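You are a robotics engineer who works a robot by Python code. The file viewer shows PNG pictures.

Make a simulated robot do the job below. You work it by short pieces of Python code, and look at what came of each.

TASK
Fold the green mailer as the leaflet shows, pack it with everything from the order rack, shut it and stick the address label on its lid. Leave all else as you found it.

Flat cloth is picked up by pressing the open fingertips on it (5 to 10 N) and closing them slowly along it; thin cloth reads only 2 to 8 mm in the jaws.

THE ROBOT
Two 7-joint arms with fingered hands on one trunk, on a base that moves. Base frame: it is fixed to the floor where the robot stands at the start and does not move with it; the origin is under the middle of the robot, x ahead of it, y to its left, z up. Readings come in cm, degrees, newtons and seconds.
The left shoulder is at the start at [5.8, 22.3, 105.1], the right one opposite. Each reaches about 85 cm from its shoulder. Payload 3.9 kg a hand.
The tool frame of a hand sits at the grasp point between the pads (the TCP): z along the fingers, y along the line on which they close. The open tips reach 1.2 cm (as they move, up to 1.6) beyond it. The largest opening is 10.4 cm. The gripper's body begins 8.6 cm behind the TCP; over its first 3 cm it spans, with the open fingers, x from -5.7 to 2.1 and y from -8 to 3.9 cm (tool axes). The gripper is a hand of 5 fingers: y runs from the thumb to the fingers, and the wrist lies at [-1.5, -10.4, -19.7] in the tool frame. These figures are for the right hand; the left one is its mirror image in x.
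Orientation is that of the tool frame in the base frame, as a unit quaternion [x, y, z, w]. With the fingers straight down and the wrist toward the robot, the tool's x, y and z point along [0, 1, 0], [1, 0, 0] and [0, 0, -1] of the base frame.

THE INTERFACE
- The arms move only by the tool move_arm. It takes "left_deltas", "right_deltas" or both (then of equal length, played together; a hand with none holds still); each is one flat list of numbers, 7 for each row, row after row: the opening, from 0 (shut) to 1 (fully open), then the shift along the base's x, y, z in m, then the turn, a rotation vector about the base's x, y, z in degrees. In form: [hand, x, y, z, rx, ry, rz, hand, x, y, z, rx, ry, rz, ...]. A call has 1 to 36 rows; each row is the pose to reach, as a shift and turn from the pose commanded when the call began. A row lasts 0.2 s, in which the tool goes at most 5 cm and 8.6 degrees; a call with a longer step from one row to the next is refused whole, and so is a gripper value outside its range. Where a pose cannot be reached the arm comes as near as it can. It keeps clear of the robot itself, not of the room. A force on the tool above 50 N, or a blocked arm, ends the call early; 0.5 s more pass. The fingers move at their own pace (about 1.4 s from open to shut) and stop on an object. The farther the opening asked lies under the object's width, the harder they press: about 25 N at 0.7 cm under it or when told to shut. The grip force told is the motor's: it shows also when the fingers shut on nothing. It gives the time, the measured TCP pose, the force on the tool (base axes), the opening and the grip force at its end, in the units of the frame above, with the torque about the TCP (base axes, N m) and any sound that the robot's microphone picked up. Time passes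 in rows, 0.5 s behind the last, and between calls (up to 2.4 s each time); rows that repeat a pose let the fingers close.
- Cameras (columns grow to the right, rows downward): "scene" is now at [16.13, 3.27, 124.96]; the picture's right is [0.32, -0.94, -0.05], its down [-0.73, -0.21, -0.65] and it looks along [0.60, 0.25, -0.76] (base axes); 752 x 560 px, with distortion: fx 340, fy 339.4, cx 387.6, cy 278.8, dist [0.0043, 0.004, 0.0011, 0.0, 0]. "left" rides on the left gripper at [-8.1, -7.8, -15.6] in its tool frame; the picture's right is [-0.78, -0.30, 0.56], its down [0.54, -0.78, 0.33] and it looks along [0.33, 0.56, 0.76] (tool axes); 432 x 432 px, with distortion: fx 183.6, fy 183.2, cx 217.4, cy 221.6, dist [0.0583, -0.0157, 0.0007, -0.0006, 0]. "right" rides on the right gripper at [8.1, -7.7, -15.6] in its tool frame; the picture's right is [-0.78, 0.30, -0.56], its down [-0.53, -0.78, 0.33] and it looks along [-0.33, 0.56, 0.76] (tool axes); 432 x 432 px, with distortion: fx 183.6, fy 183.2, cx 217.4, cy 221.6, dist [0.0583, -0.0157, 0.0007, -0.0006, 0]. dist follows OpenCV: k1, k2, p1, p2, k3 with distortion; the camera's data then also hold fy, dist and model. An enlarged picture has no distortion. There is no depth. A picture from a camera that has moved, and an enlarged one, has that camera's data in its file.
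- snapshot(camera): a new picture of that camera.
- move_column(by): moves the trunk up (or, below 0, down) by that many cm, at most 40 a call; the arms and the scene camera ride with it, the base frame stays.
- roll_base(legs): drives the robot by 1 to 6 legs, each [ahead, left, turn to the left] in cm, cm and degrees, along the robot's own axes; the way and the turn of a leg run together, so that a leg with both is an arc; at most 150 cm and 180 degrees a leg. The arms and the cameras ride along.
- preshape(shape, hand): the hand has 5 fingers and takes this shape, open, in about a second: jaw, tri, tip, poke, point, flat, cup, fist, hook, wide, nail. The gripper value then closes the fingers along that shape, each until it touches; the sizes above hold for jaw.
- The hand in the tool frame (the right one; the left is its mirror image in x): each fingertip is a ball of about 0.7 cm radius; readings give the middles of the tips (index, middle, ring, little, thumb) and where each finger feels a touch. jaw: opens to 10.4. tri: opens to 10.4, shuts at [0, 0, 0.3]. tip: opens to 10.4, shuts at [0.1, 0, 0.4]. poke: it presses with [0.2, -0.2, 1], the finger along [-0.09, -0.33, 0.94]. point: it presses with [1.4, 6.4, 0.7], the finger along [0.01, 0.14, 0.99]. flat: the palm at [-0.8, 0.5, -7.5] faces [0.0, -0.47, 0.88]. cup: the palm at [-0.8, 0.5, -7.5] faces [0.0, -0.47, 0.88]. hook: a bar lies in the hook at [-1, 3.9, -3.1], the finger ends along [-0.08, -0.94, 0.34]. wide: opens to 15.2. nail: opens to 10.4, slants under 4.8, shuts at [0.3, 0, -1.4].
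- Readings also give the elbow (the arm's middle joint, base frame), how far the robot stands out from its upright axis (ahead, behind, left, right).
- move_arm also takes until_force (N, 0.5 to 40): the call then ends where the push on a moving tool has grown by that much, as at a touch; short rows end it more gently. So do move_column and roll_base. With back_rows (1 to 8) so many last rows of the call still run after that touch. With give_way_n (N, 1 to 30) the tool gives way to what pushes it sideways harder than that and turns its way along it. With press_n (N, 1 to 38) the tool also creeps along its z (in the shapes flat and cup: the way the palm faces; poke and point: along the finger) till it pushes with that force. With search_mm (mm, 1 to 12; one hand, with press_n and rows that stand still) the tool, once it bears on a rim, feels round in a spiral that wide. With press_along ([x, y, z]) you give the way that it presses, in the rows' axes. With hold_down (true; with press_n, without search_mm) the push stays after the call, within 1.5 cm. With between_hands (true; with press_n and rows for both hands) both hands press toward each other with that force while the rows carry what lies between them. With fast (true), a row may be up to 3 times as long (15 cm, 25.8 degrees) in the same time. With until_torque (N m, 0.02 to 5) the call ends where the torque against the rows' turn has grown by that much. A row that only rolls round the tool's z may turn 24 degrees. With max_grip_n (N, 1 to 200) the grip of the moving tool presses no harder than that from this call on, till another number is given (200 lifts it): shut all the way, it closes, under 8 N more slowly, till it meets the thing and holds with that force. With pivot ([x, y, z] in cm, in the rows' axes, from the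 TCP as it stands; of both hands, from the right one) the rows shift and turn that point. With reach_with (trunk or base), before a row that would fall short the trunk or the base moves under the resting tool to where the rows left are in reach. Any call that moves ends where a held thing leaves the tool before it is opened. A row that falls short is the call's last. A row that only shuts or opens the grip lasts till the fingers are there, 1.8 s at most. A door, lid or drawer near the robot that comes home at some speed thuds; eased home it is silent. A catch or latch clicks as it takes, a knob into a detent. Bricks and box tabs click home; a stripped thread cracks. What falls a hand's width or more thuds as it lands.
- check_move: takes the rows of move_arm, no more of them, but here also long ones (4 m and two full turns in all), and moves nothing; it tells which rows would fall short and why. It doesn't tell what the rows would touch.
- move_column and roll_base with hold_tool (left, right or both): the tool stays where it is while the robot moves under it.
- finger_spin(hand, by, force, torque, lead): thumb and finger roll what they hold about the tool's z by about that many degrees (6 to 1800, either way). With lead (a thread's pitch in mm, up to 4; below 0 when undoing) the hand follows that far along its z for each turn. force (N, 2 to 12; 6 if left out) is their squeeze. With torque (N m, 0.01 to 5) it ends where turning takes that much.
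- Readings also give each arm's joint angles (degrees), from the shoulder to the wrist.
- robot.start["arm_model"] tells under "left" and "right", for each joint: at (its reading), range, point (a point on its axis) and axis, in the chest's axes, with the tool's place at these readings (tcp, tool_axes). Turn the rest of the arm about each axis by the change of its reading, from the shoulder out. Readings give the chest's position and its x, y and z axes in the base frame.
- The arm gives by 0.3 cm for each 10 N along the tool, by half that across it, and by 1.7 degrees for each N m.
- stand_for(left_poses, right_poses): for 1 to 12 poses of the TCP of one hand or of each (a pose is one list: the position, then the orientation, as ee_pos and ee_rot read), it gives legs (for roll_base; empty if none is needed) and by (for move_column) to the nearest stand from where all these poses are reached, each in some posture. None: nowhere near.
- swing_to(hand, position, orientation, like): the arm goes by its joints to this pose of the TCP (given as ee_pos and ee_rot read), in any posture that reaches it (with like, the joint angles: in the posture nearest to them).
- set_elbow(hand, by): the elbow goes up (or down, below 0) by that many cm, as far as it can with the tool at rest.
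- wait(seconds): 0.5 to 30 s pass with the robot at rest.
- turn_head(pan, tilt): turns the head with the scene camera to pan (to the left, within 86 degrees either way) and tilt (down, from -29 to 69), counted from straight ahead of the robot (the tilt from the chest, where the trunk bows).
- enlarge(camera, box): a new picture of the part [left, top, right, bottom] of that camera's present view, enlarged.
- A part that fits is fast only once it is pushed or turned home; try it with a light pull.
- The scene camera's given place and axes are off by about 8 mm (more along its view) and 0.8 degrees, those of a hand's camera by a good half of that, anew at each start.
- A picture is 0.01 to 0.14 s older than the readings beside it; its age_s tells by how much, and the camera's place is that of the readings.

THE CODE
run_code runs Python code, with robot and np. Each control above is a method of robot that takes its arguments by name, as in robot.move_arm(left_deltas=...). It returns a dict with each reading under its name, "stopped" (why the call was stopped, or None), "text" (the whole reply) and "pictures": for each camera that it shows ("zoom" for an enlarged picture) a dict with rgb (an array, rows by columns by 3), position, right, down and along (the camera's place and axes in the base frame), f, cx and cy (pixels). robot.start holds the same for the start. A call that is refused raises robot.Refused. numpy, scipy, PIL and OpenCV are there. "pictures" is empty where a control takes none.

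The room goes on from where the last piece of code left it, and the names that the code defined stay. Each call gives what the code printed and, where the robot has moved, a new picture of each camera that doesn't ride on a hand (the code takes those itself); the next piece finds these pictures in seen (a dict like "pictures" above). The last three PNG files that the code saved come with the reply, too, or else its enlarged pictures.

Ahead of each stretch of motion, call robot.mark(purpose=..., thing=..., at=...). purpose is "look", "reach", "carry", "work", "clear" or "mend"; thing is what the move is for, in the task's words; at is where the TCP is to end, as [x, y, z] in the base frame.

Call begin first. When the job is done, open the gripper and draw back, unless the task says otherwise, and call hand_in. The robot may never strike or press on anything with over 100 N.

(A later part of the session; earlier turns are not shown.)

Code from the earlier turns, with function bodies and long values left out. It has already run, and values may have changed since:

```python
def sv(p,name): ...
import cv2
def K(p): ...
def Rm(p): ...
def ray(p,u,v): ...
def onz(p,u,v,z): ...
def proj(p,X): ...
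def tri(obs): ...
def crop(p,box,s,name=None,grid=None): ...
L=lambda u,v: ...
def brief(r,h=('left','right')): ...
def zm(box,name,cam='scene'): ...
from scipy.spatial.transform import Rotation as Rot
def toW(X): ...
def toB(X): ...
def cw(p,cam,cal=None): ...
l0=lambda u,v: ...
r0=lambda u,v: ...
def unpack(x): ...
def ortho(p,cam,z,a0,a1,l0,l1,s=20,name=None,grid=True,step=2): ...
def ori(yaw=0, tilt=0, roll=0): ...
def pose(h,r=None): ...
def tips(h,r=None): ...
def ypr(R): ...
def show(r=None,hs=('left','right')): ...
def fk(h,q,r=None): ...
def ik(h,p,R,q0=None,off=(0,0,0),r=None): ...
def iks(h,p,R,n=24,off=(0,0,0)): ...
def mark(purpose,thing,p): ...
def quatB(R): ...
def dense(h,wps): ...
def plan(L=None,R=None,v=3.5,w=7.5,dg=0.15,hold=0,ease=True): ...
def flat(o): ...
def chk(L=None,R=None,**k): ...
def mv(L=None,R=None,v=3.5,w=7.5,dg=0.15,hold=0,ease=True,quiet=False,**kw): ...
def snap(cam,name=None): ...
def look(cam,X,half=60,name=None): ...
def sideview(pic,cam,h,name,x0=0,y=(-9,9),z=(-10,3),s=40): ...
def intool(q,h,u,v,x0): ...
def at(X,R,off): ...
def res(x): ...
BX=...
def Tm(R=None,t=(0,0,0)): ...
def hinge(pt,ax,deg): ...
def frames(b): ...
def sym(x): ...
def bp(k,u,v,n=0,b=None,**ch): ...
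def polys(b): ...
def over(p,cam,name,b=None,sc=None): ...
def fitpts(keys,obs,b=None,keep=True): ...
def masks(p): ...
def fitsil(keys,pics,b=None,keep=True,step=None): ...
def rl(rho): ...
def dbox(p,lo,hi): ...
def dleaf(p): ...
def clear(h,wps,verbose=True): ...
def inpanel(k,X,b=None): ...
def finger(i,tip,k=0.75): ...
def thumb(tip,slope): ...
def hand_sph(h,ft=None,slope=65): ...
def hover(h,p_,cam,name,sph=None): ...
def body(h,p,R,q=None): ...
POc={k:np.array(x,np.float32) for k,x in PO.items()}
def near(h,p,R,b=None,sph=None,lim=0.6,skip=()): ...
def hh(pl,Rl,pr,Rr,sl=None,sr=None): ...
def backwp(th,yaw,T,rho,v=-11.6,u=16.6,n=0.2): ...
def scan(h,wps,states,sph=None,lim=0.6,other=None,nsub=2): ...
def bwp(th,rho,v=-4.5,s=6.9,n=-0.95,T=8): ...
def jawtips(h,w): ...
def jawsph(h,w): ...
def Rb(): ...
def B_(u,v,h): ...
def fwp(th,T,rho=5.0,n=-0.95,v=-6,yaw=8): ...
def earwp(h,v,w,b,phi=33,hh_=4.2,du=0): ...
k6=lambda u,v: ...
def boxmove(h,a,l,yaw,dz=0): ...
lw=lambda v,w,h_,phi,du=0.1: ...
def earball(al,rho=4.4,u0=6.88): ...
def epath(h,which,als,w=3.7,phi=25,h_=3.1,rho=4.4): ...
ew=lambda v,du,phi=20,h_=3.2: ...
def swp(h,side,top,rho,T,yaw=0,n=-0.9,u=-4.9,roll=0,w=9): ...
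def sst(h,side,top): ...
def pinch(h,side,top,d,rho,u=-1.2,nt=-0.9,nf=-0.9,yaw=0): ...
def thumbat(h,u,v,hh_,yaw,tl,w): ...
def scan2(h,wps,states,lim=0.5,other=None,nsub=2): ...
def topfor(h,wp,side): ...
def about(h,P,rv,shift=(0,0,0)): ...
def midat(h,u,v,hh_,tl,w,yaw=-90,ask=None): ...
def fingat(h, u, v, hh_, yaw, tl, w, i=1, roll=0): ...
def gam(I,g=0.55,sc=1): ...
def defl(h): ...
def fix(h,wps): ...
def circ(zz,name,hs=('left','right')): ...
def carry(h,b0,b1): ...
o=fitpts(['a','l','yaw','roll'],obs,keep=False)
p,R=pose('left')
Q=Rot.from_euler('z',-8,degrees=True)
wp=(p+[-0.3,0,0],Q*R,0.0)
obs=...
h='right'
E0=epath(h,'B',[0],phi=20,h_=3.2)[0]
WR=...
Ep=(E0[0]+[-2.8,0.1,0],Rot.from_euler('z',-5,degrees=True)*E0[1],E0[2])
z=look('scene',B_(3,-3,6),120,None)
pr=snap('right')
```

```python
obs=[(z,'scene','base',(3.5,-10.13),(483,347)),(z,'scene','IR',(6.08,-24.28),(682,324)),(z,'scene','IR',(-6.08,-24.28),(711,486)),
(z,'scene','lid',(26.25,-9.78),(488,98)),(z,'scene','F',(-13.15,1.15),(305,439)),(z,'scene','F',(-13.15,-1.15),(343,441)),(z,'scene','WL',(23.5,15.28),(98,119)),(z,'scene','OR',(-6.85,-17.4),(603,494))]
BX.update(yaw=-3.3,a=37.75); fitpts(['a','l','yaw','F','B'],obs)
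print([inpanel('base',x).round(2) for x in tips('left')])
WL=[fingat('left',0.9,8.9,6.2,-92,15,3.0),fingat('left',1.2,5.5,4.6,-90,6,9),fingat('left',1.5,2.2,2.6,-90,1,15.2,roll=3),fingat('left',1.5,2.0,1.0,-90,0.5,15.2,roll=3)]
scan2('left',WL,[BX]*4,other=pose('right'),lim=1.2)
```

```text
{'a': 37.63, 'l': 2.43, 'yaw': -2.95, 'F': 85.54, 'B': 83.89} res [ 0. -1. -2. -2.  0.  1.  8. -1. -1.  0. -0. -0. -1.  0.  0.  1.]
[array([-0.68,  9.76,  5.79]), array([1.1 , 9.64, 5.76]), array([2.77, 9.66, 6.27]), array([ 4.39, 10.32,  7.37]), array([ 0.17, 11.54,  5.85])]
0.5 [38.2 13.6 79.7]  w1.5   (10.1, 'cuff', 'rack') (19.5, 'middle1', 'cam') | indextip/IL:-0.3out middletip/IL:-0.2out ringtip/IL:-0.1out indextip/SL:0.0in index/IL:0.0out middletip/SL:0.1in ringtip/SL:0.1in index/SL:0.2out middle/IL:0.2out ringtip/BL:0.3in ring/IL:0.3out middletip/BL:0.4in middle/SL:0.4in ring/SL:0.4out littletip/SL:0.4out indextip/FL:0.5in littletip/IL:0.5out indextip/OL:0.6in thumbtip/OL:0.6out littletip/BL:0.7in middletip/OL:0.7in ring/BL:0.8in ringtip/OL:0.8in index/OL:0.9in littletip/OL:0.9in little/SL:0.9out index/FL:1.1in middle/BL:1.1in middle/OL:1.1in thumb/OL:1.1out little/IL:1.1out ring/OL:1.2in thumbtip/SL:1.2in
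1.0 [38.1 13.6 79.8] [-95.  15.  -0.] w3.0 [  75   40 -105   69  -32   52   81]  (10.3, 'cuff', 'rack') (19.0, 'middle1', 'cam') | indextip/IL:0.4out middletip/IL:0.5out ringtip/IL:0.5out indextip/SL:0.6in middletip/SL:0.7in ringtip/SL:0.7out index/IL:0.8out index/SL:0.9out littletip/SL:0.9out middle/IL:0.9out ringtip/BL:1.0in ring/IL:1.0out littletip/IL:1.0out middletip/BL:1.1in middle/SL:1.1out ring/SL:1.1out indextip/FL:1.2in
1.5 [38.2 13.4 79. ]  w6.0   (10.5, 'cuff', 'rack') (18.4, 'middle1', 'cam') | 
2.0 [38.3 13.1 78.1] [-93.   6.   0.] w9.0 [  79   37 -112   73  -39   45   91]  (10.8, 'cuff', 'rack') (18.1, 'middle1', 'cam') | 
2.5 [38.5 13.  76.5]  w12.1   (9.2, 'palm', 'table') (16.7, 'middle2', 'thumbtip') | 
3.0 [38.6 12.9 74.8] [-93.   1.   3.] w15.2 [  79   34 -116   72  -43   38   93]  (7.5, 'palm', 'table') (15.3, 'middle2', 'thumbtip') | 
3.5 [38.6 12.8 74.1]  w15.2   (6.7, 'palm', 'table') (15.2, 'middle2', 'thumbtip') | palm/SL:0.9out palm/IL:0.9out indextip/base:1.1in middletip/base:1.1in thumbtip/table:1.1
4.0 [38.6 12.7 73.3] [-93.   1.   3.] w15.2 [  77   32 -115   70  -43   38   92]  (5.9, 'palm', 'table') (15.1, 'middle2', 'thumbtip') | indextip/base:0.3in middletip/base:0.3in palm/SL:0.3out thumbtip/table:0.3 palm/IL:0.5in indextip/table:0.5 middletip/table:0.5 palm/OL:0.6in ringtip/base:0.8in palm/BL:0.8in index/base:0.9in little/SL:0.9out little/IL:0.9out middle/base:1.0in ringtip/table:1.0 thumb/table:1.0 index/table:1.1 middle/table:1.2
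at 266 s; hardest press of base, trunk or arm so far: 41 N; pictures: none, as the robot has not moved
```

```python
WL=[fingat('left',0.9,8.9,6.0,-92,14,3.0),fingat('left',1.2,6.0,4.6,-90,5,8.5),fingat('left',1.5,3.8,2.4,-90,0.5,12.6,roll=3),fingat('left',1.5,3.6,0.85,-90,0.5,12.6,roll=3)]
print(near('left',WL[-1][0],WL[-1][1],BX,jawsph('left',12.6),1.6))
mark('reach','green mailer: hold its floor down',WL[-1][0])
r=mv(L=WL,v=[1.2,1.8,1.8,0.9])
zr=look('right',B_(0,10,3),60,'a2.png')
p,R=pose('left')
r=mv(L=[(p,R)],hold=5,ease=False,press_n=16,press_along=[0,0,-1],hold_down=True)
print([inpanel('base',x).round(2) for x in tips('left')])
z=look('scene',B_(3,-3,6),120,None); over(z,'scene','a1.png')
```

```text
indextip/base:0.1in middletip/base:0.1in indextip/table:0.3 middletip/table:0.3 thumbtip/table:0.3 ringtip/base:0.6in index/base:0.7in palm/SL:0.7out palm/IL:0.7out middle/base:0.8in ringtip/table:0.8 index/table:0.9 middle/table:1.0 thumb/table:1.0 palm/BL:1.2in little/SL:1.2out ring/base:1.3in palm/OL:1.3in little/IL:1.3out index/IL:1.4out index/SL:1.5out ring/SL:1.5out ring/IL:1.5out ring/table:1.5 little/BL:1.6in
t=267.8 stopped=None
 left: p [39.   12.97 74.37] ytr [-93.09   1.33   3.42] F [0.59 1.28 1.3 ] w 11.37 g 0.0 q [77.9, 33.6, -114.5, 71.1, -43.3, 38.7, 92.3] el [ 19.21  38.56 111.05]
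   left_touch : [None, [0.62, 6.77, 0.82], None, None, None]
   left joints allow a turn about the tool's z of : [340.0, -40.0]
   heard : click, click
   hardest press of base, trunk or arm so far : 41 N
t=269.7 stopped=None
 left: p [38.67 12.82 73.88] ytr [-93.34   2.24   3.43] F [-2.36  2.58 17.5 ] w 12.67 g 0.1 q [76.4, 33.4, -113.4, 69.9, -42.6, 39.0, 90.5] el [ 19.54  38.44 110.39]
   left_mean force : [-2.29, 2.04, 13.45]
   left_still pressing with : 16
   left_touch : [None, [0.59, 7.36, 0.38], None, None, [0.0, -7.24, 0.09]]
   right_mean force : [0.6, -0.38, 0.01]
   right_touch : [[0.58, 1.88, 0.25], None, None, None, None]
   left joints allow a turn about the tool's z of : [270.0, -40.0]
   hardest press of base, trunk or arm so far : 41 N
[array([-0.09,  3.37,  0.8 ]), array([1.53, 3.39, 0.78]), array([3.2 , 3.44, 1.24]), array([4.53, 4.01, 3.14]), array([ 0.49, 17.53,  0.44])]
at 270 s; hardest press of base, trunk or arm so far: 41 N; pictures: scene, a2.png, a1.png
```

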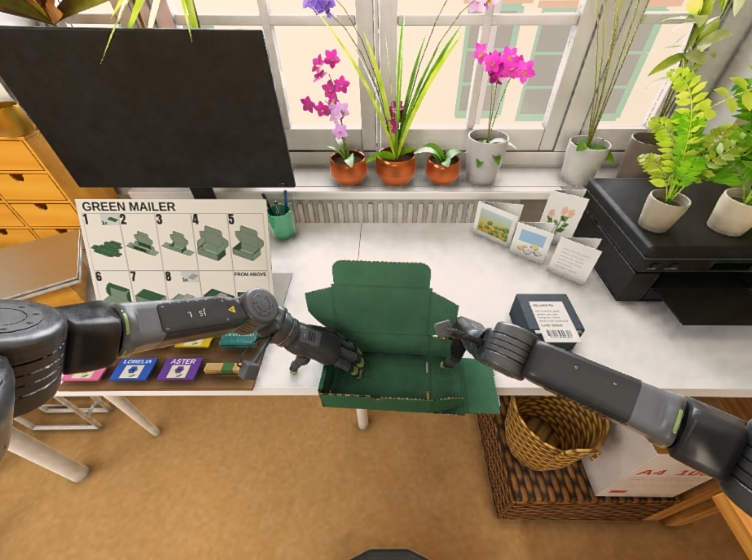

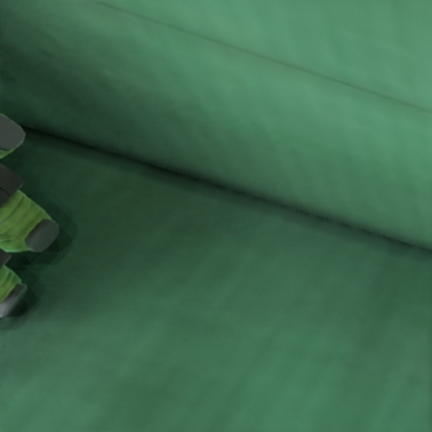

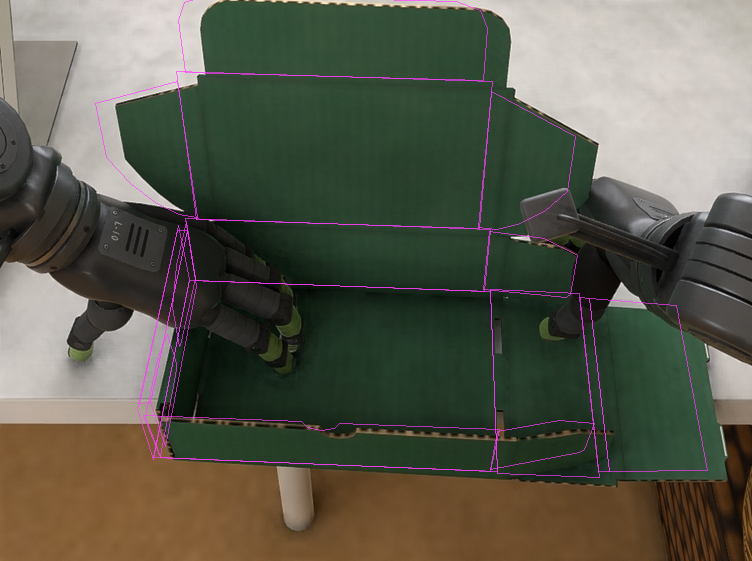

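```python
obs=[(z,'scene','base',(3.5,-10.13),(498,336)),(z,'scene','IR',(6.08,-24.28),(700,315)),(z,'scene','IR',(-6.08,-24.28),(727,478)),
(z,'scene','lid',(26.25,-9.78),(507,89)),(z,'scene','F',(-13.15,1.15),(320,429)),(z,'scene','F',(-13.15,-1.15),(358,431)),(z,'scene','WL',(23.5,15.28),(115,105)),(z,'scene','OR',(-6.85,-17.4),(617,485))]
fitpts(['a','l','yaw','F','B'],obs)
zz=look('scene',B_(-2,10.3,3),30,None); gam(zz['rgb'],0.55).save('a1.png')
zl=look('left',B_(-4,10.3,5),50,None); gam(zl['rgb'],0.7,1.6).save('a2.png')
pr=snap('right'); over(pr,'right','a3.png')
```

```text
{'a': 37.35, 'l': 1.24, 'yaw': -3.78, 'F': 83.88, 'B': 84.55} res [-0. -1. -4. -2. -0.  2.  8. -1. -1. -0. -0.  0.  0.  1.  1.  1.]
at 270 s; hardest press of base, trunk or arm so far: 41 N; pictures: a1.png, a2.png, a3.png
```

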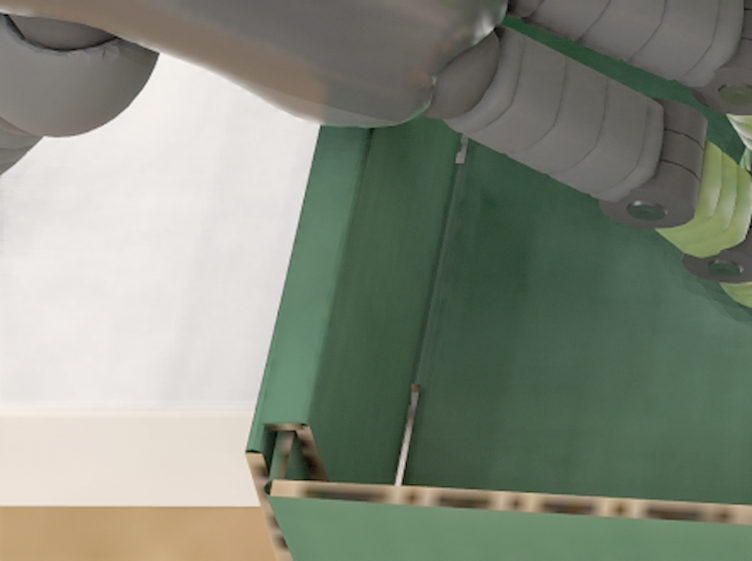

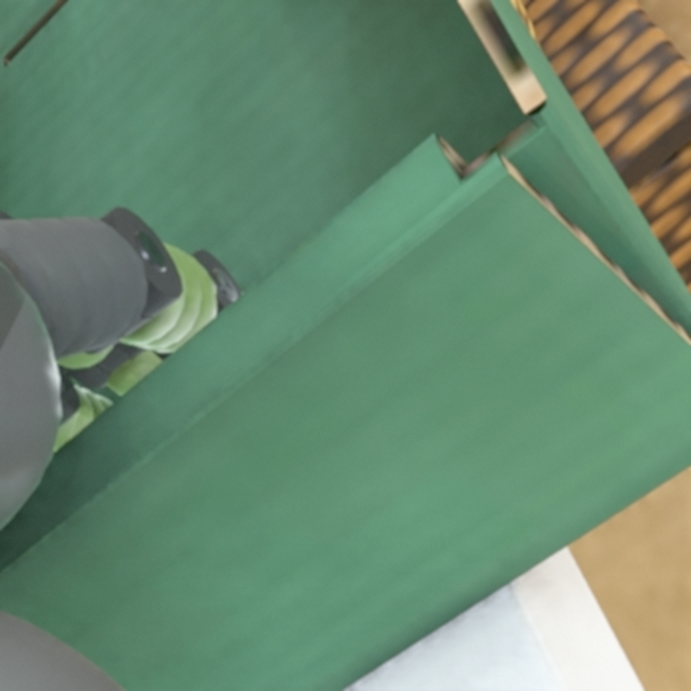

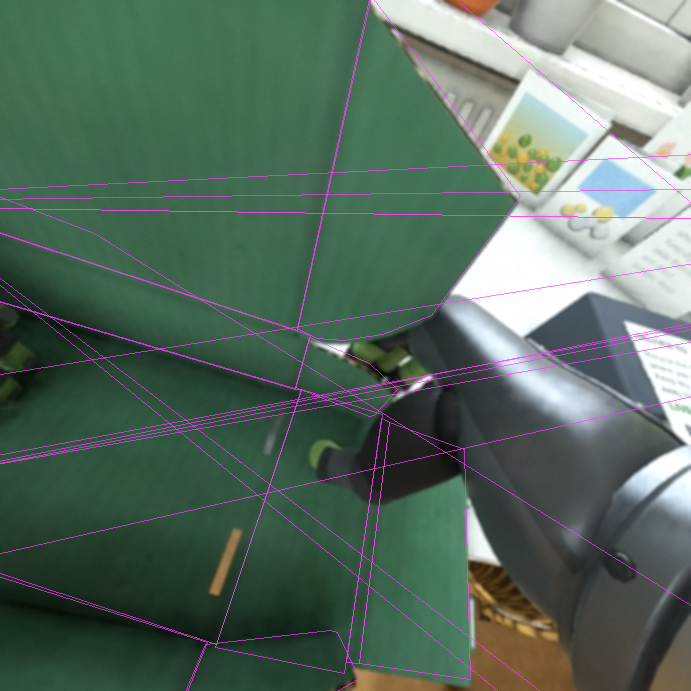

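```python
h='right'
als=[10,25,40,55,70,85,100,115]
WB=epath(h,'B',als,phi=20,h_=3.2)
loop=[earwp(h,13,3.7,BX,20,3.2,0.8),earwp(h,17.5,3.7,BX,22,3.2,0),earwp(h,18.0,3.7,BX,24,3.2,-5.2),earwp(h,15.6,3.7,BX,24,3.2,-5.0)]
alf=[15,30,45,60,75,90,105,121]
WF=epath(h,'F',alf,phi=24,h_=3.2,rho=4.3)
st=[dict(BX,BR=a) for a in als]+[dict(BX,BR=81)]*4+[dict(BX,BR=81,FR=a,F=min(90,84+a/5)) for a in alf]
scan2(h,WB+loop+WF,st,other=pose('left'),nsub=1,lim=0.5)
```

```text
1.0 [ 40.6 -14.4  77.1] [-10.  -0.  20.] w3.7 [ 44  42 -69  99  23 -53  82]  (8.0, 'palm', 'table') (17.9, 'middle2', 'thumbtip') | indextip/BR:-0.2out middletip/BR:-0.1out index/BR:0.1out middle/BR:0.4out
2.0 [ 39.5 -14.2  77.1] [-10.  -0.  20.] w3.7 [ 43  43 -69 102  21 -54  84]  (8.0, 'palm', 'table') (17.7, 'middle2', 'thumbtip') | indextip/BR:-0.2out index/BR:0.2out middletip/BR:0.3out
3.0 [ 38.4 -13.6  77.1] [-10.  -0.  20.] w3.7 [ 42  43 -69 104  20 -55  85]  (8.0, 'palm', 'table') (17.4, 'middle2', 'thumbtip') | indextip/BR:-0.2out index/BR:0.2out
4.0 [ 37.5 -12.9  77.1] [-10.  -0.  20.] w3.7 [ 41  42 -69 105  18 -57  86]  (8.0, 'palm', 'table') (16.7, 'middle2', 'indextip') | indextip/BR:-0.2out index/BR:0.2out
5.0 [ 36.9 -11.9  77.1] [-10.  -0.  20.] w3.7 [ 40  41 -69 106  17 -58  87]  (8.0, 'palm', 'table') (15.7, 'middle2', 'indextip') | indextip/BR:-0.1out index/BR:0.1out
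6.0 [ 36.5 -10.8  77.1] [-10.  -0.  20.] w3.7 [ 40  40 -69 107  16 -60  88]  (8.0, 'palm', 'table') (14.6, 'middle2', 'indextip') | indextip/BR:-0.1out index/BR:0.1out
7.0 [36.4 -9.6 77.1] [-10.  -0.  20.] w3.7 [ 40  38 -69 107  15 -61  89]  (8.0, 'palm', 'table') (13.4, 'middle2', 'indextip') | indextip/BR:-0.1out index/BR:-0.0out
8.0 [36.6 -8.5 77.1] [-10.  -0.  20.] w3.7 [ 40  36 -70 106  14 -62  89]  (8.0, 'palm', 'table') (12.3, 'middle2', 'indextip') | index/BR:-0.2out indextip/BR:-0.1out
9.0 [ 37.2 -12.2  77.1] [-10.  -0.  20.] w3.7 [ 41  42 -69 106  17 -58  87]  (8.0, 'palm', 'table') (16.0, 'middle2', 'indextip') | 
10.0 [ 36.1 -16.6  77.1] [-10.  -0.  22.] w3.7 [ 38  50 -68 108  19 -50  87]  (7.7, 'palm', 'table') (20.4, 'middle2', 'indextip') | 
11.0 [ 30.9 -16.8  77.1] [-10.  -0.  24.] w3.7 [ 31  55 -67 117  12 -50  93]  (8.1, 'palm', 'table') (21.3, 'middle2', 'indextip') | 
12.0 [ 31.3 -14.4  77.1] [-10.  -0.  24.] w3.7 [ 32  51 -67 117  11 -54  93]  (8.0, 'palm', 'table') (18.9, 'middle2', 'indextip') | 
13.0 [ 32.3 -13.7  77.1] [-10.  -0.  24.] w3.7 [ 33  49 -67 115  13 -54  93]  (7.7, 'palm', 'table') (18.0, 'middle2', 'indextip') | thumbtip/FR:-0.1out thumb/FR:0.2out
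14.0 [ 33.5 -13.6  77.1] [-10.  -0.  24.] w3.7 [ 35  48 -67 113  14 -53  91]  (7.5, 'palm', 'table') (17.6, 'middle2', 'indextip') | thumbtip/FR:0.1out thumb/FR:0.4out
15.0 [ 34.5 -13.1  77.1] [-10.  -0.  24.] w3.7 [ 36  47 -68 111  15 -53  91]  (7.5, 'palm', 'table') (17.0, 'middle2', 'indextip') | thumbtip/FR:0.0out thumb/FR:0.4out
16.0 [ 35.4 -12.4  77.1] [-10.  -0.  24.] w3.7 [ 37  45 -68 109  16 -54  90]  (7.5, 'palm', 'table') (16.2, 'middle2', 'indextip') | thumbtip/FR:-0.0out thumb/FR:0.3out
17.0 [ 36.1 -11.5  77.1] [-10.  -0.  24.] w3.7 [ 38  43 -68 108  16 -54  90]  (7.5, 'palm', 'table') (15.3, 'middle2', 'indextip') | thumbtip/FR:-0.0out thumb/FR:0.2out indextip/BR:0.2out index/BR:0.4out
18.0 [ 36.5 -10.4  77.1] [-10.  -0.  24.] w3.7 [ 38  41 -68 107  16 -55  90]  (7.5, 'palm', 'table') (14.2, 'middle2', 'indextip') | indextip/BR:-0.7in index/BR:-0.6out thumbtip/FR:-0.1out thumb/FR:0.1out
19.0 [36.7 -9.3 77.1] [-10.  -0.  24.] w3.7 [ 39  39 -68 106  15 -56  90]  (7.5, 'palm', 'table') (13.1, 'middle2', 'indextip') | index/BR:-0.8in middletip/BR:-0.5out middle/BR:-0.2out thumbtip/FR:-0.1out thumb/FR:-0.0out indextip/BR:0.3in
20.0 [36.5 -8.1 77.1] [-10.  -0.  24.] w3.7 [ 39  37 -69 106  14 -58  90]  (7.5, 'palm', 'table') (11.9, 'middle2', 'indextip') | middle/BR:-0.8out thumb/FR:-0.3out thumbtip/FR:-0.2out index/BR:-0.2in ringtip/BR:0.0out middletip/BR:0.1in ring/BR:0.3out
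at 270 s; hardest press of base, trunk or arm so far: 41 N; pictures: none, as the robot has not moved
```

```python
chk(R=WB+loop,v=1.2)
mark('work','green mailer: fold the back right ear in',WB[-1][0])
r=mv(R=WB+loop,v=[0.9]*8+[2,2,2,1.5])
BX.update(BR=81)
z=look('scene',B_(0,-10,3),70,None); over(z,'scene','a1.png'); pr=snap('right'); over(pr,'right','a2.png')
```

```text
23 rows: every row is in reach
right fingertips at the last pose, as now bent (base frame): [[43.9, 30.2, 76.9], [44.2, 28.7, 76.2], [44.4, 27.1, 75.9], [44.8, 25.2, 76.4], [38.8, 29.0, 76.7]]
t=274.9 stopped=None
 right: p [ 31.23 -14.42  76.88] ytr [-10.02   0.23  23.85] F [ 0.11 -0.34  1.6 ] w 3.59 g 0.1 q [31.3, 51.1, -66.6, 116.7, 11.4, -53.4, 92.9] el [  3.59 -46.98  99.71]
   left_still pressing with : 16
   left_touch : [None, [0.64, 7.39, 0.43], None, None, [-0.03, -7.17, 0.14]]
   right joints allow a turn about the tool's z of : [110.0, -340.0]
   hardest press of base, trunk or arm so far : 41 N
at 275 s; hardest press of base, trunk or arm so far: 41 N; pictures: scene, a1.png, a2.png
```

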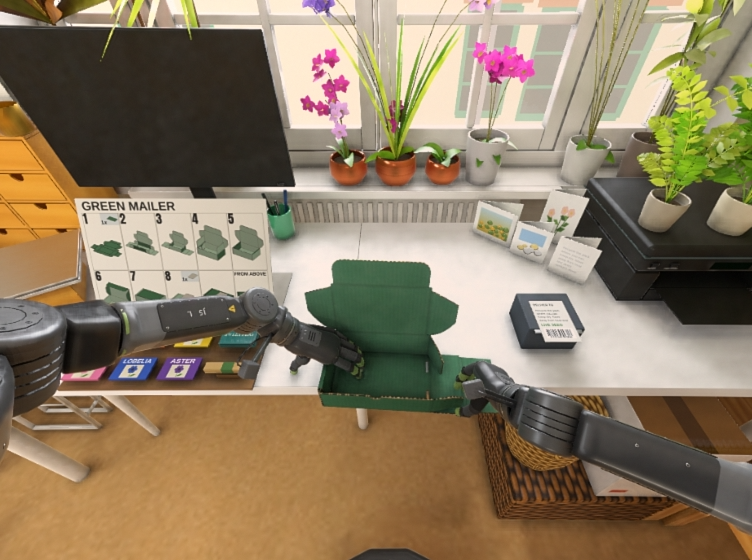

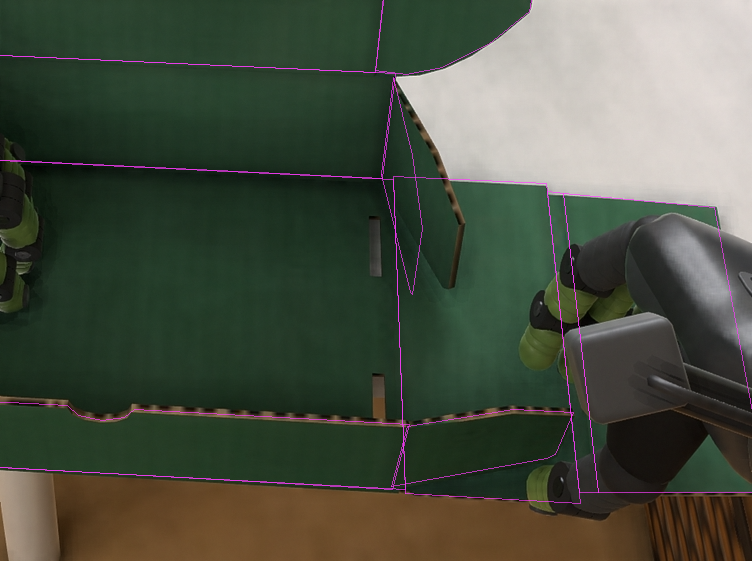

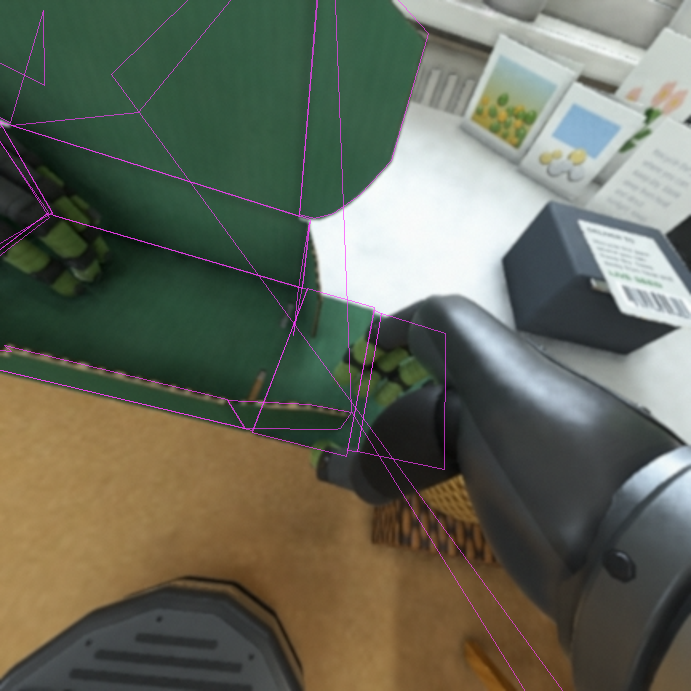

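```python
alf=[15,30,45,60,75,90,105,118,127]
WF=epath(h,'F',alf,phi=24,h_=3.2,rho=4.3)
print(hh(*pose('left'),WF[-1][0],WF[-1][1],None,jawsph('right',3.7)))
mark('work','green mailer: fold the front right ear in',WF[-1][0])
r=mv(R=WF,v=0.9,hold=1)
z=look('scene',B_(0,-10,3),70,None); over(z,'scene','a1.png',dict(BX,BR=120,FR=127)); pr=snap('right'); over(pr,'right','a2.png',dict(BX,BR=120,FR=127))
```

```text
(11.4, 'middle2', 'indextip')
t=278.0 stopped=None
 right: p [36.38 -7.83 77.14] ytr [-10.07   0.06  24.03] F [ 0.54 -2.04  0.5 ] w 3.6 g 0.0 q [38.1, 37.1, -67.8, 106.2, 13.8, -57.9, 89.9] el [  8.67 -40.96  97.16]
   left_still pressing with : 16
   left_touch : [None, [0.68, 7.38, 0.5], None, None, [-0.14, -7.08, 0.11]]
   right_touch : [[1.17, 3.27, 0.61], None, None, None, [0.43, -3.39, 0.5]]
   right joints allow a turn about the tool's z of : [120.0, -350.0]
   hardest press of base, trunk or arm so far : 41 N
at 278 s; hardest press of base, trunk or arm so far: 41 N; pictures: scene, a1.png, a2.png
```

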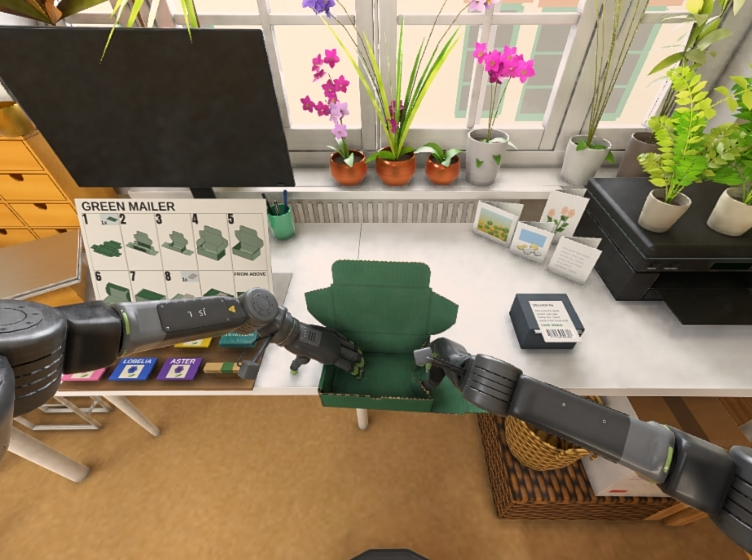

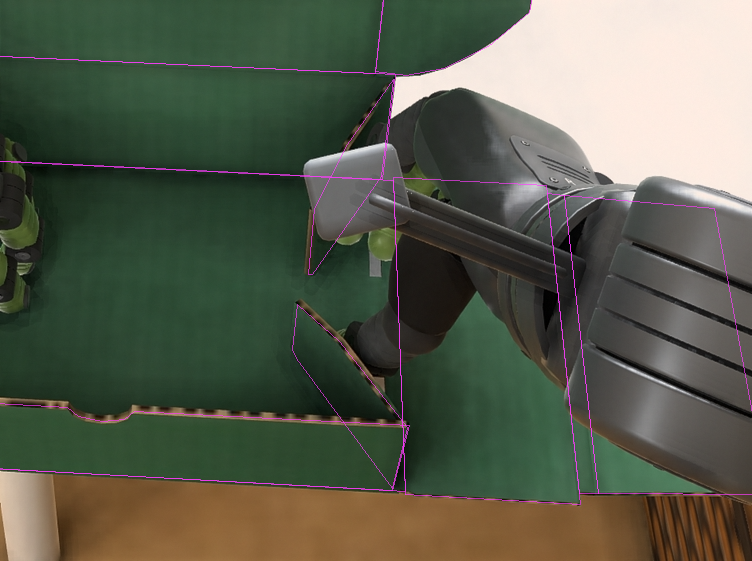

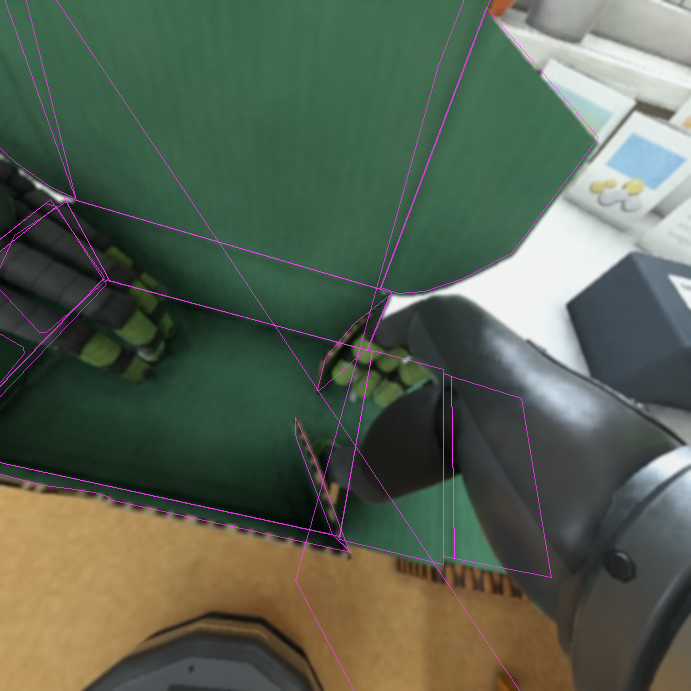

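```python
BX.update(BR=81,FR=85)
A=[earwp(h,14,3.7,BX,20,3.6,-0.5),(B_(-5,-21,7),Rb()*ori(-2,22,6),7/15.2),swp(h,0,0,5.2,46,n=2.0,u=-9.0),swp(h,0,0,5.2,50,n=-2.0,u=-8.6),swp(h,0,0,5.2,50,n=-2.5)]
SWP=[(15,0,5.3,50,0,-1.6),(30,0,5.3,50,0,-1.4),(45,0,5.3,50,0,-1.3),(60,0,5.3,48,0,-1.2),(75,0,5.3,46,0,-1.1),(90,0,5.2,44,0,-1.0),(90,20,5,42),(90,45,4.7,40),(90,70,4.4,38),(90,88,4.3,36),(90,104,4.2,33),(90,120,4.1,30)]
B=[swp(h,*x) for x in SWP]
scan2(h,A+B,[BX]*5+[sst(h,x[0],x[1]) for x in SWP],other=pose('left'),nsub=1,lim=0.6)
chk(R=A)
```

```text
1.0 [ 35.9 -13.1  77.5] [-10.  -0.  20.] w3.7 [ 39  44 -68 110  17 -59  87]  (8.4, 'palm', 'table') (16.8, 'middle2', 'indextip') | 
2.0 [ 31.  -19.4  80.7] [-6. 22.  6.] w7.0 [ 28  55 -71 126 -18 -68  92]  (14.2, 'palm', 'table') (24.0, 'middle2', 'indextip') | 
3.0 [ 30.3 -21.6  79.6] [-4. 46. -0.] w9.0 [ 20  52 -79 116 -59 -74 109]  (14.3, 'palm', 'table') (26.4, 'middle2', 'indextip') | 
4.0 [ 30.4 -21.7  75.8] [-4. 50. -0.] w9.0 [ 19  48 -81 105 -68 -75 118]  (11.4, 'palm', 'table') (25.9, 'middle2', 'indextip') | 
5.0 [ 34.1 -21.9  75.3] [-4. 50. -0.] w9.0 [ 22  46 -80 100 -66 -71 119]  (8.7, 'palm', 'table') (24.2, 'index2', 'cam') | thumb/IR:0.2out
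6.0 [ 34.1 -22.   79.5] [-4. 50. -0.] w9.0 [ 24  50 -79 109 -62 -71 113]  (12.3, 'palm', 'table') (25.0, 'index1', 'cam') | thumb/IR:-0.4out
7.0 [ 34.2 -21.   82.8] [-4. 50. -0.] w9.0 [ 25  51 -78 116 -58 -73 107]  (15.1, 'palm', 'label') (25.1, 'index1', 'cam') | thumb/IR:-0.5out thumbtip/IR:0.5out
8.0 [ 34.3 -19.3  85.7] [-4. 50. -0.] w9.0 [ 27  50 -77 120 -54 -75 101]  (17.5, 'palm', 'label') (24.7, 'middle2', 'thumbtip') | thumb/IR:-0.4out thumbtip/IR:0.4out
9.0 [ 34.6 -16.9  87.9] [-4. 48. -0.] w9.0 [ 29  47 -76 124 -48 -77  94]  (19.5, 'cuff', 'table') (23.0, 'middle2', 'thumbtip') | thumb/IR:-0.3out thumbtip/IR:0.3out
10.0 [ 34.9 -13.9  89.3] [-4. 46.  0.] w9.0 [ 32  42 -75 125 -44 -81  87]  (20.8, 'cuff', 'table') (20.7, 'middle1', 'thumbtip') | thumb/IR:-0.2out thumbtip/IR:0.2out
11.0 [ 35.3 -10.6  89.8] [-4. 44. -0.] w9.0 [ 34  35 -75 124 -40 -84  83]  (21.3, 'cuff', 'table') (18.0, 'middle1', 'thumbtip') | thumb/IR:-0.0out thumbtip/IR:0.1out
12.0 [35.5 -8.7 89.5] [-4. 42.  0.] w9.0 [ 35  31 -75 122 -38 -86  81]  (21.1, 'cuff', 'table') (16.2, 'middle1', 'thumbtip') | thumbtip/IR:-0.0out thumb/IR:0.1out
13.0 [35.8 -6.7 88.2] [-4. 40.  0.] w9.0 [ 35  27 -75 119 -37 -86  80]  (20.2, 'cuff', 'table') (14.1, 'middle1', 'thumbtip') | thumbtip/IR:0.0out thumb/IR:0.4out
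14.0 [36.  -5.5 86.4] [-4. 38. -0.] w9.0 [ 34  25 -76 115 -36 -85  81]  (18.7, 'cuff', 'table') (12.4, 'index1', 'thumbtip') | thumbtip/IR:0.0out thumb/IR:0.5out
15.0 [36.1 -4.9 84.9] [-4. 36.  0.] w9.0 [ 34  24 -75 113 -35 -85  81]  (17.5, 'cuff', 'table') (11.5, 'index1', 'thumbtip') | thumbtip/IR:-0.0out thumb/IR:0.6out
16.0 [36.3 -4.9 83.4] [-4. 33. -0.] w9.0 [ 34  24 -75 111 -32 -84  81]  (16.1, 'palm', 'table') (11.0, 'index2', 'thumbtip') | thumbtip/IR:0.0out thumb/IR:0.6out
17.0 [36.4 -5.1 82. ] [-4. 30.  0.] w9.0 [ 34  24 -74 110 -28 -82  81]  (14.7, 'palm', 'table') (10.8, 'index2', 'thumbtip') | thumbtip/IR:0.0out thumb/IR:0.5out
12 rows: every row is in reach
right fingertips at the last pose, as now bent (base frame): [[48.1, 24.0, 77.1], [48.5, 22.4, 77.1], [48.5, 20.8, 77.4], [48.1, 19.1, 78.3], [44.9, 22.8, 73.2]]
at 278 s; hardest press of base, trunk or arm so far: 41 N; pictures: scene
```

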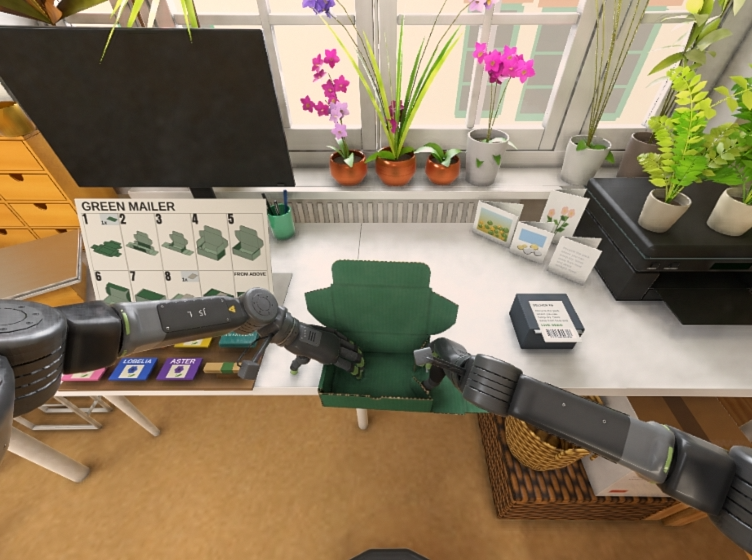

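```python
mark('reach','green mailer: right side wall',A[-1][0])
r=mv(R=A,v=[2.2,3,2.5,1.8,1.5])
print([inpanel('base',x).round(2) for x in tips('right')])
chk(R=B,v=1.3)
z=look('scene',B_(0,-13,3),80,None); over(z,'scene','a1.png'); pr=snap('right'); over(pr,'right','a2.png')
```

```text
t=281.6 stopped=None
 right: p [ 34.13 -21.67  75.56] ytr [-3.96 50.06  0.37] F [-0.26 -0.86 -0.3 ] w 8.96 g 0.1 q [20.1, 45.7, -77.0, 100.7, -66.5, -69.1, 118.3] el [ -0.1  -44.85  95.75]
   left_still pressing with : 16
   left_touch : [None, [0.65, 7.31, 0.54], None, None, [-0.03, -7.08, 0.12]]
   right_touch : [None, None, None, None, [0.22, -4.22, -2.21]]
   right joints allow a turn about the tool's z of : [160.0, -130.0]
   hardest press of base, trunk or arm so far : 41 N
[array([  1.94, -22.46,   5.51]), array([  1.92, -24.2 ,   5.58]), array([  1.69, -25.71,   5.93]), array([  0.41, -27.4 ,   6.85]), array([ -4.92, -23.01,  -2.48])]
26 rows: every row is in reach
right fingertips at the last pose, as now bent (base frame): [[48.2, 41.3, 84.1], [48.6, 39.5, 84.1], [48.9, 37.9, 84.5], [48.3, 36.2, 85.8], [39.4, 38.5, 78.9]]
at 282 s; hardest press of base, trunk or arm so far: 41 N; pictures: scene, a1.png, a2.png
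```

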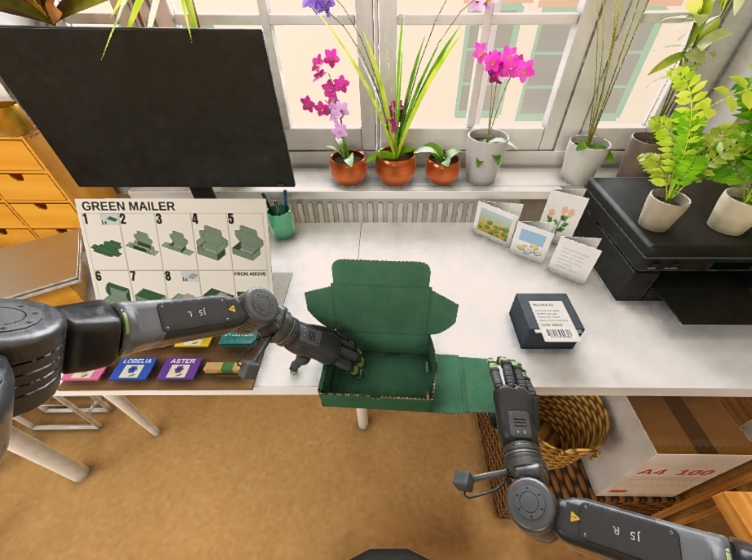

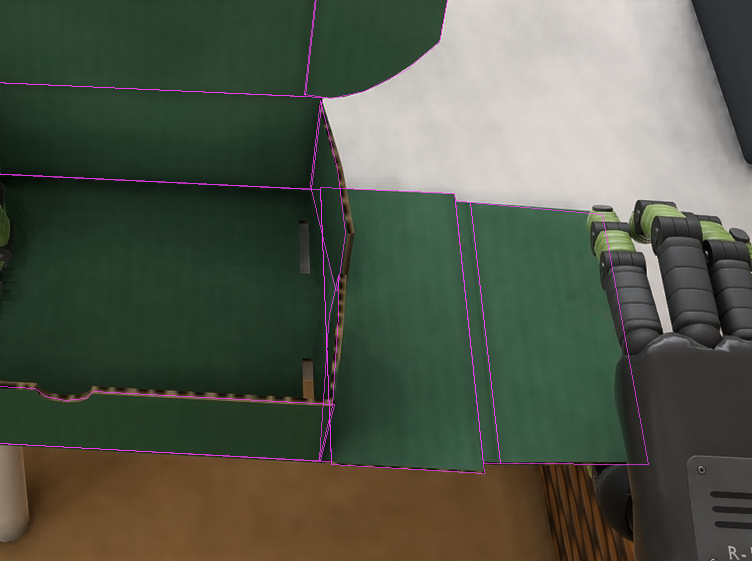

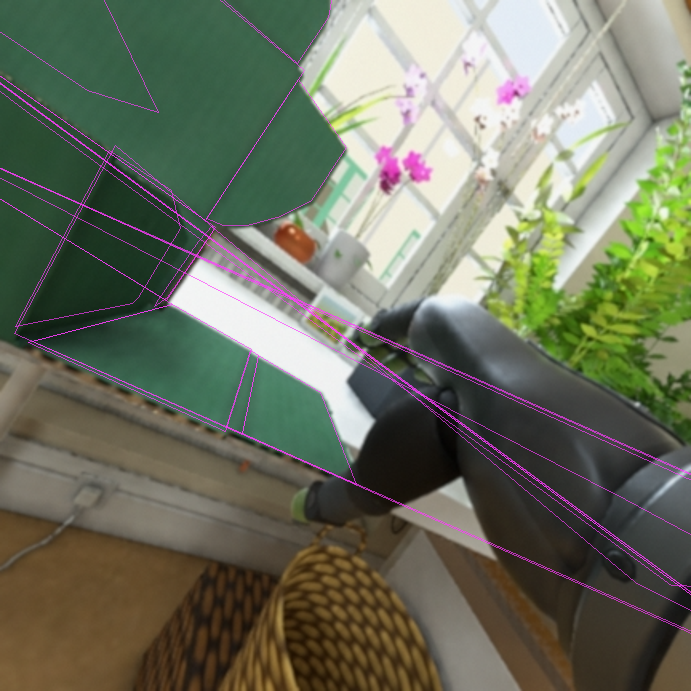

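```python
zz=look('right',bp('WR',21,-15),45,None); over(zz,'right','a1.png'); z3=look('scene',bp('WR',21,-15),35,None); over(z3,'scene','a2.png')
for top in (0,15):
  for side in range(56,92,4):
    b=sst('right',side,top); best=(9,)
    for t in np.linspace(0,1,20):
        X=bp('IR',6.4-0.32*t,-(18.1+6.18*t),0,b=b); x=inpanel('WR',X,b); ins=cv2.pointPolygonTest(POc['WR'],(float(x[0]),float(x[1])),True)
        if ins>-0.4: best=min(best,(round(float(x[2]),2),round(ins,2),round(t,2)))
    print(top,side,best,end='; ')
```

```text
0 56 (9,); 0 60 (9,); 0 64 (9,); 0 68 (9,); 0 72 (-0.07, -0.38, np.float64(0.53)); 0 76 (0.07, -0.38, np.float64(0.26)); 0 80 (0.19, -0.35, np.float64(0.11)); 0 84 (0.34, -0.23, np.float64(0.05)); 0 88 (0.46, -0.16, np.float64(0.0)); 15 56 (9,); 15 60 (9,); 15 64 (-0.09, -0.33, np.float64(0.84)); 15 68 (-0.03, -0.34, np.float64(0.47)); 15 72 (0.08, -0.29, np.float64(0.32)); 15 76 (0.15, -0.37, np.float64(0.16)); 15 80 (0.28, -0.19, np.float64(0.11)); 15 84 (0.39, -0.13, np.float64(0.05)); 15 88 (0.49, -0.11, np.float64(0.0));
at 282 s; hardest press of base, trunk or arm so far: 41 N; pictures: a1.png, a2.png
```

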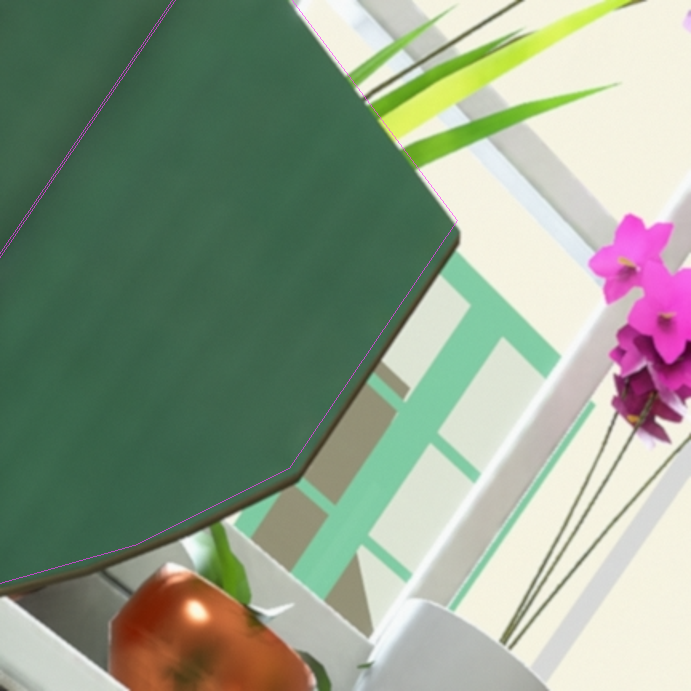

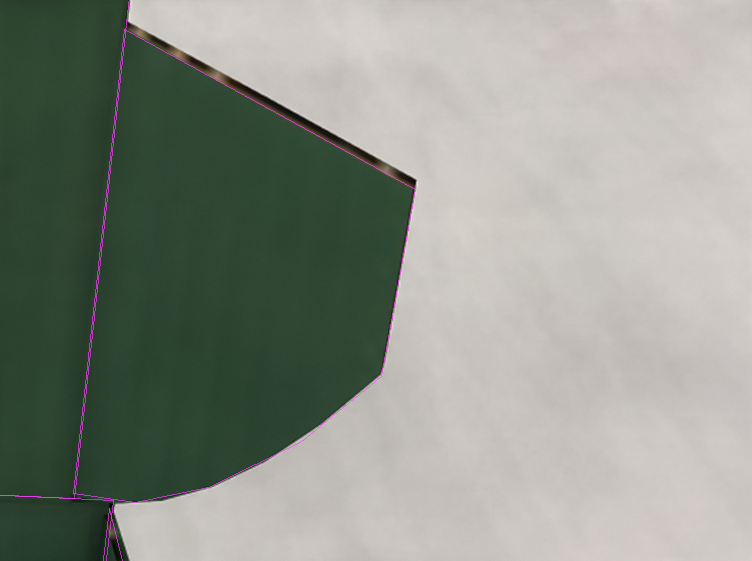

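```python
mark('work','green mailer: raise the right side wall',B[6][0])
r=mv(R=B[:7],v=1.3)
z=look('scene',B_(0,-10,6),70,None); over(z,'scene','a1.png',sst(h,90,20)); pr=snap('right'); over(pr,'right','a2.png',sst(h,90,20))
```

```text
t=285.8 stopped=None
 right: p [35.5  -8.87 89.41] ytr [-3.7  41.89 -0.33] F [ 0.51 -1.09  0.2 ] w 8.98 g 0.1 q [31.4, 31.1, -71.5, 122.1, -39.1, -83.5, 78.6] el [  6.85 -37.9   93.58]
   left_still pressing with : 16
   left_touch : [None, [0.76, 7.37, 0.52], None, None, [-0.11, -7.09, 0.2]]
   right_touch : [None, None, None, None, [0.74, -5.42, 0.41]]
   right joints allow a turn about the tool's z of : [80.0, -320.0]
   hardest press of base, trunk or arm so far : 41 N
at 286 s; hardest press of base, trunk or arm so far: 41 N; pictures: scene, a1.png, a2.png
```

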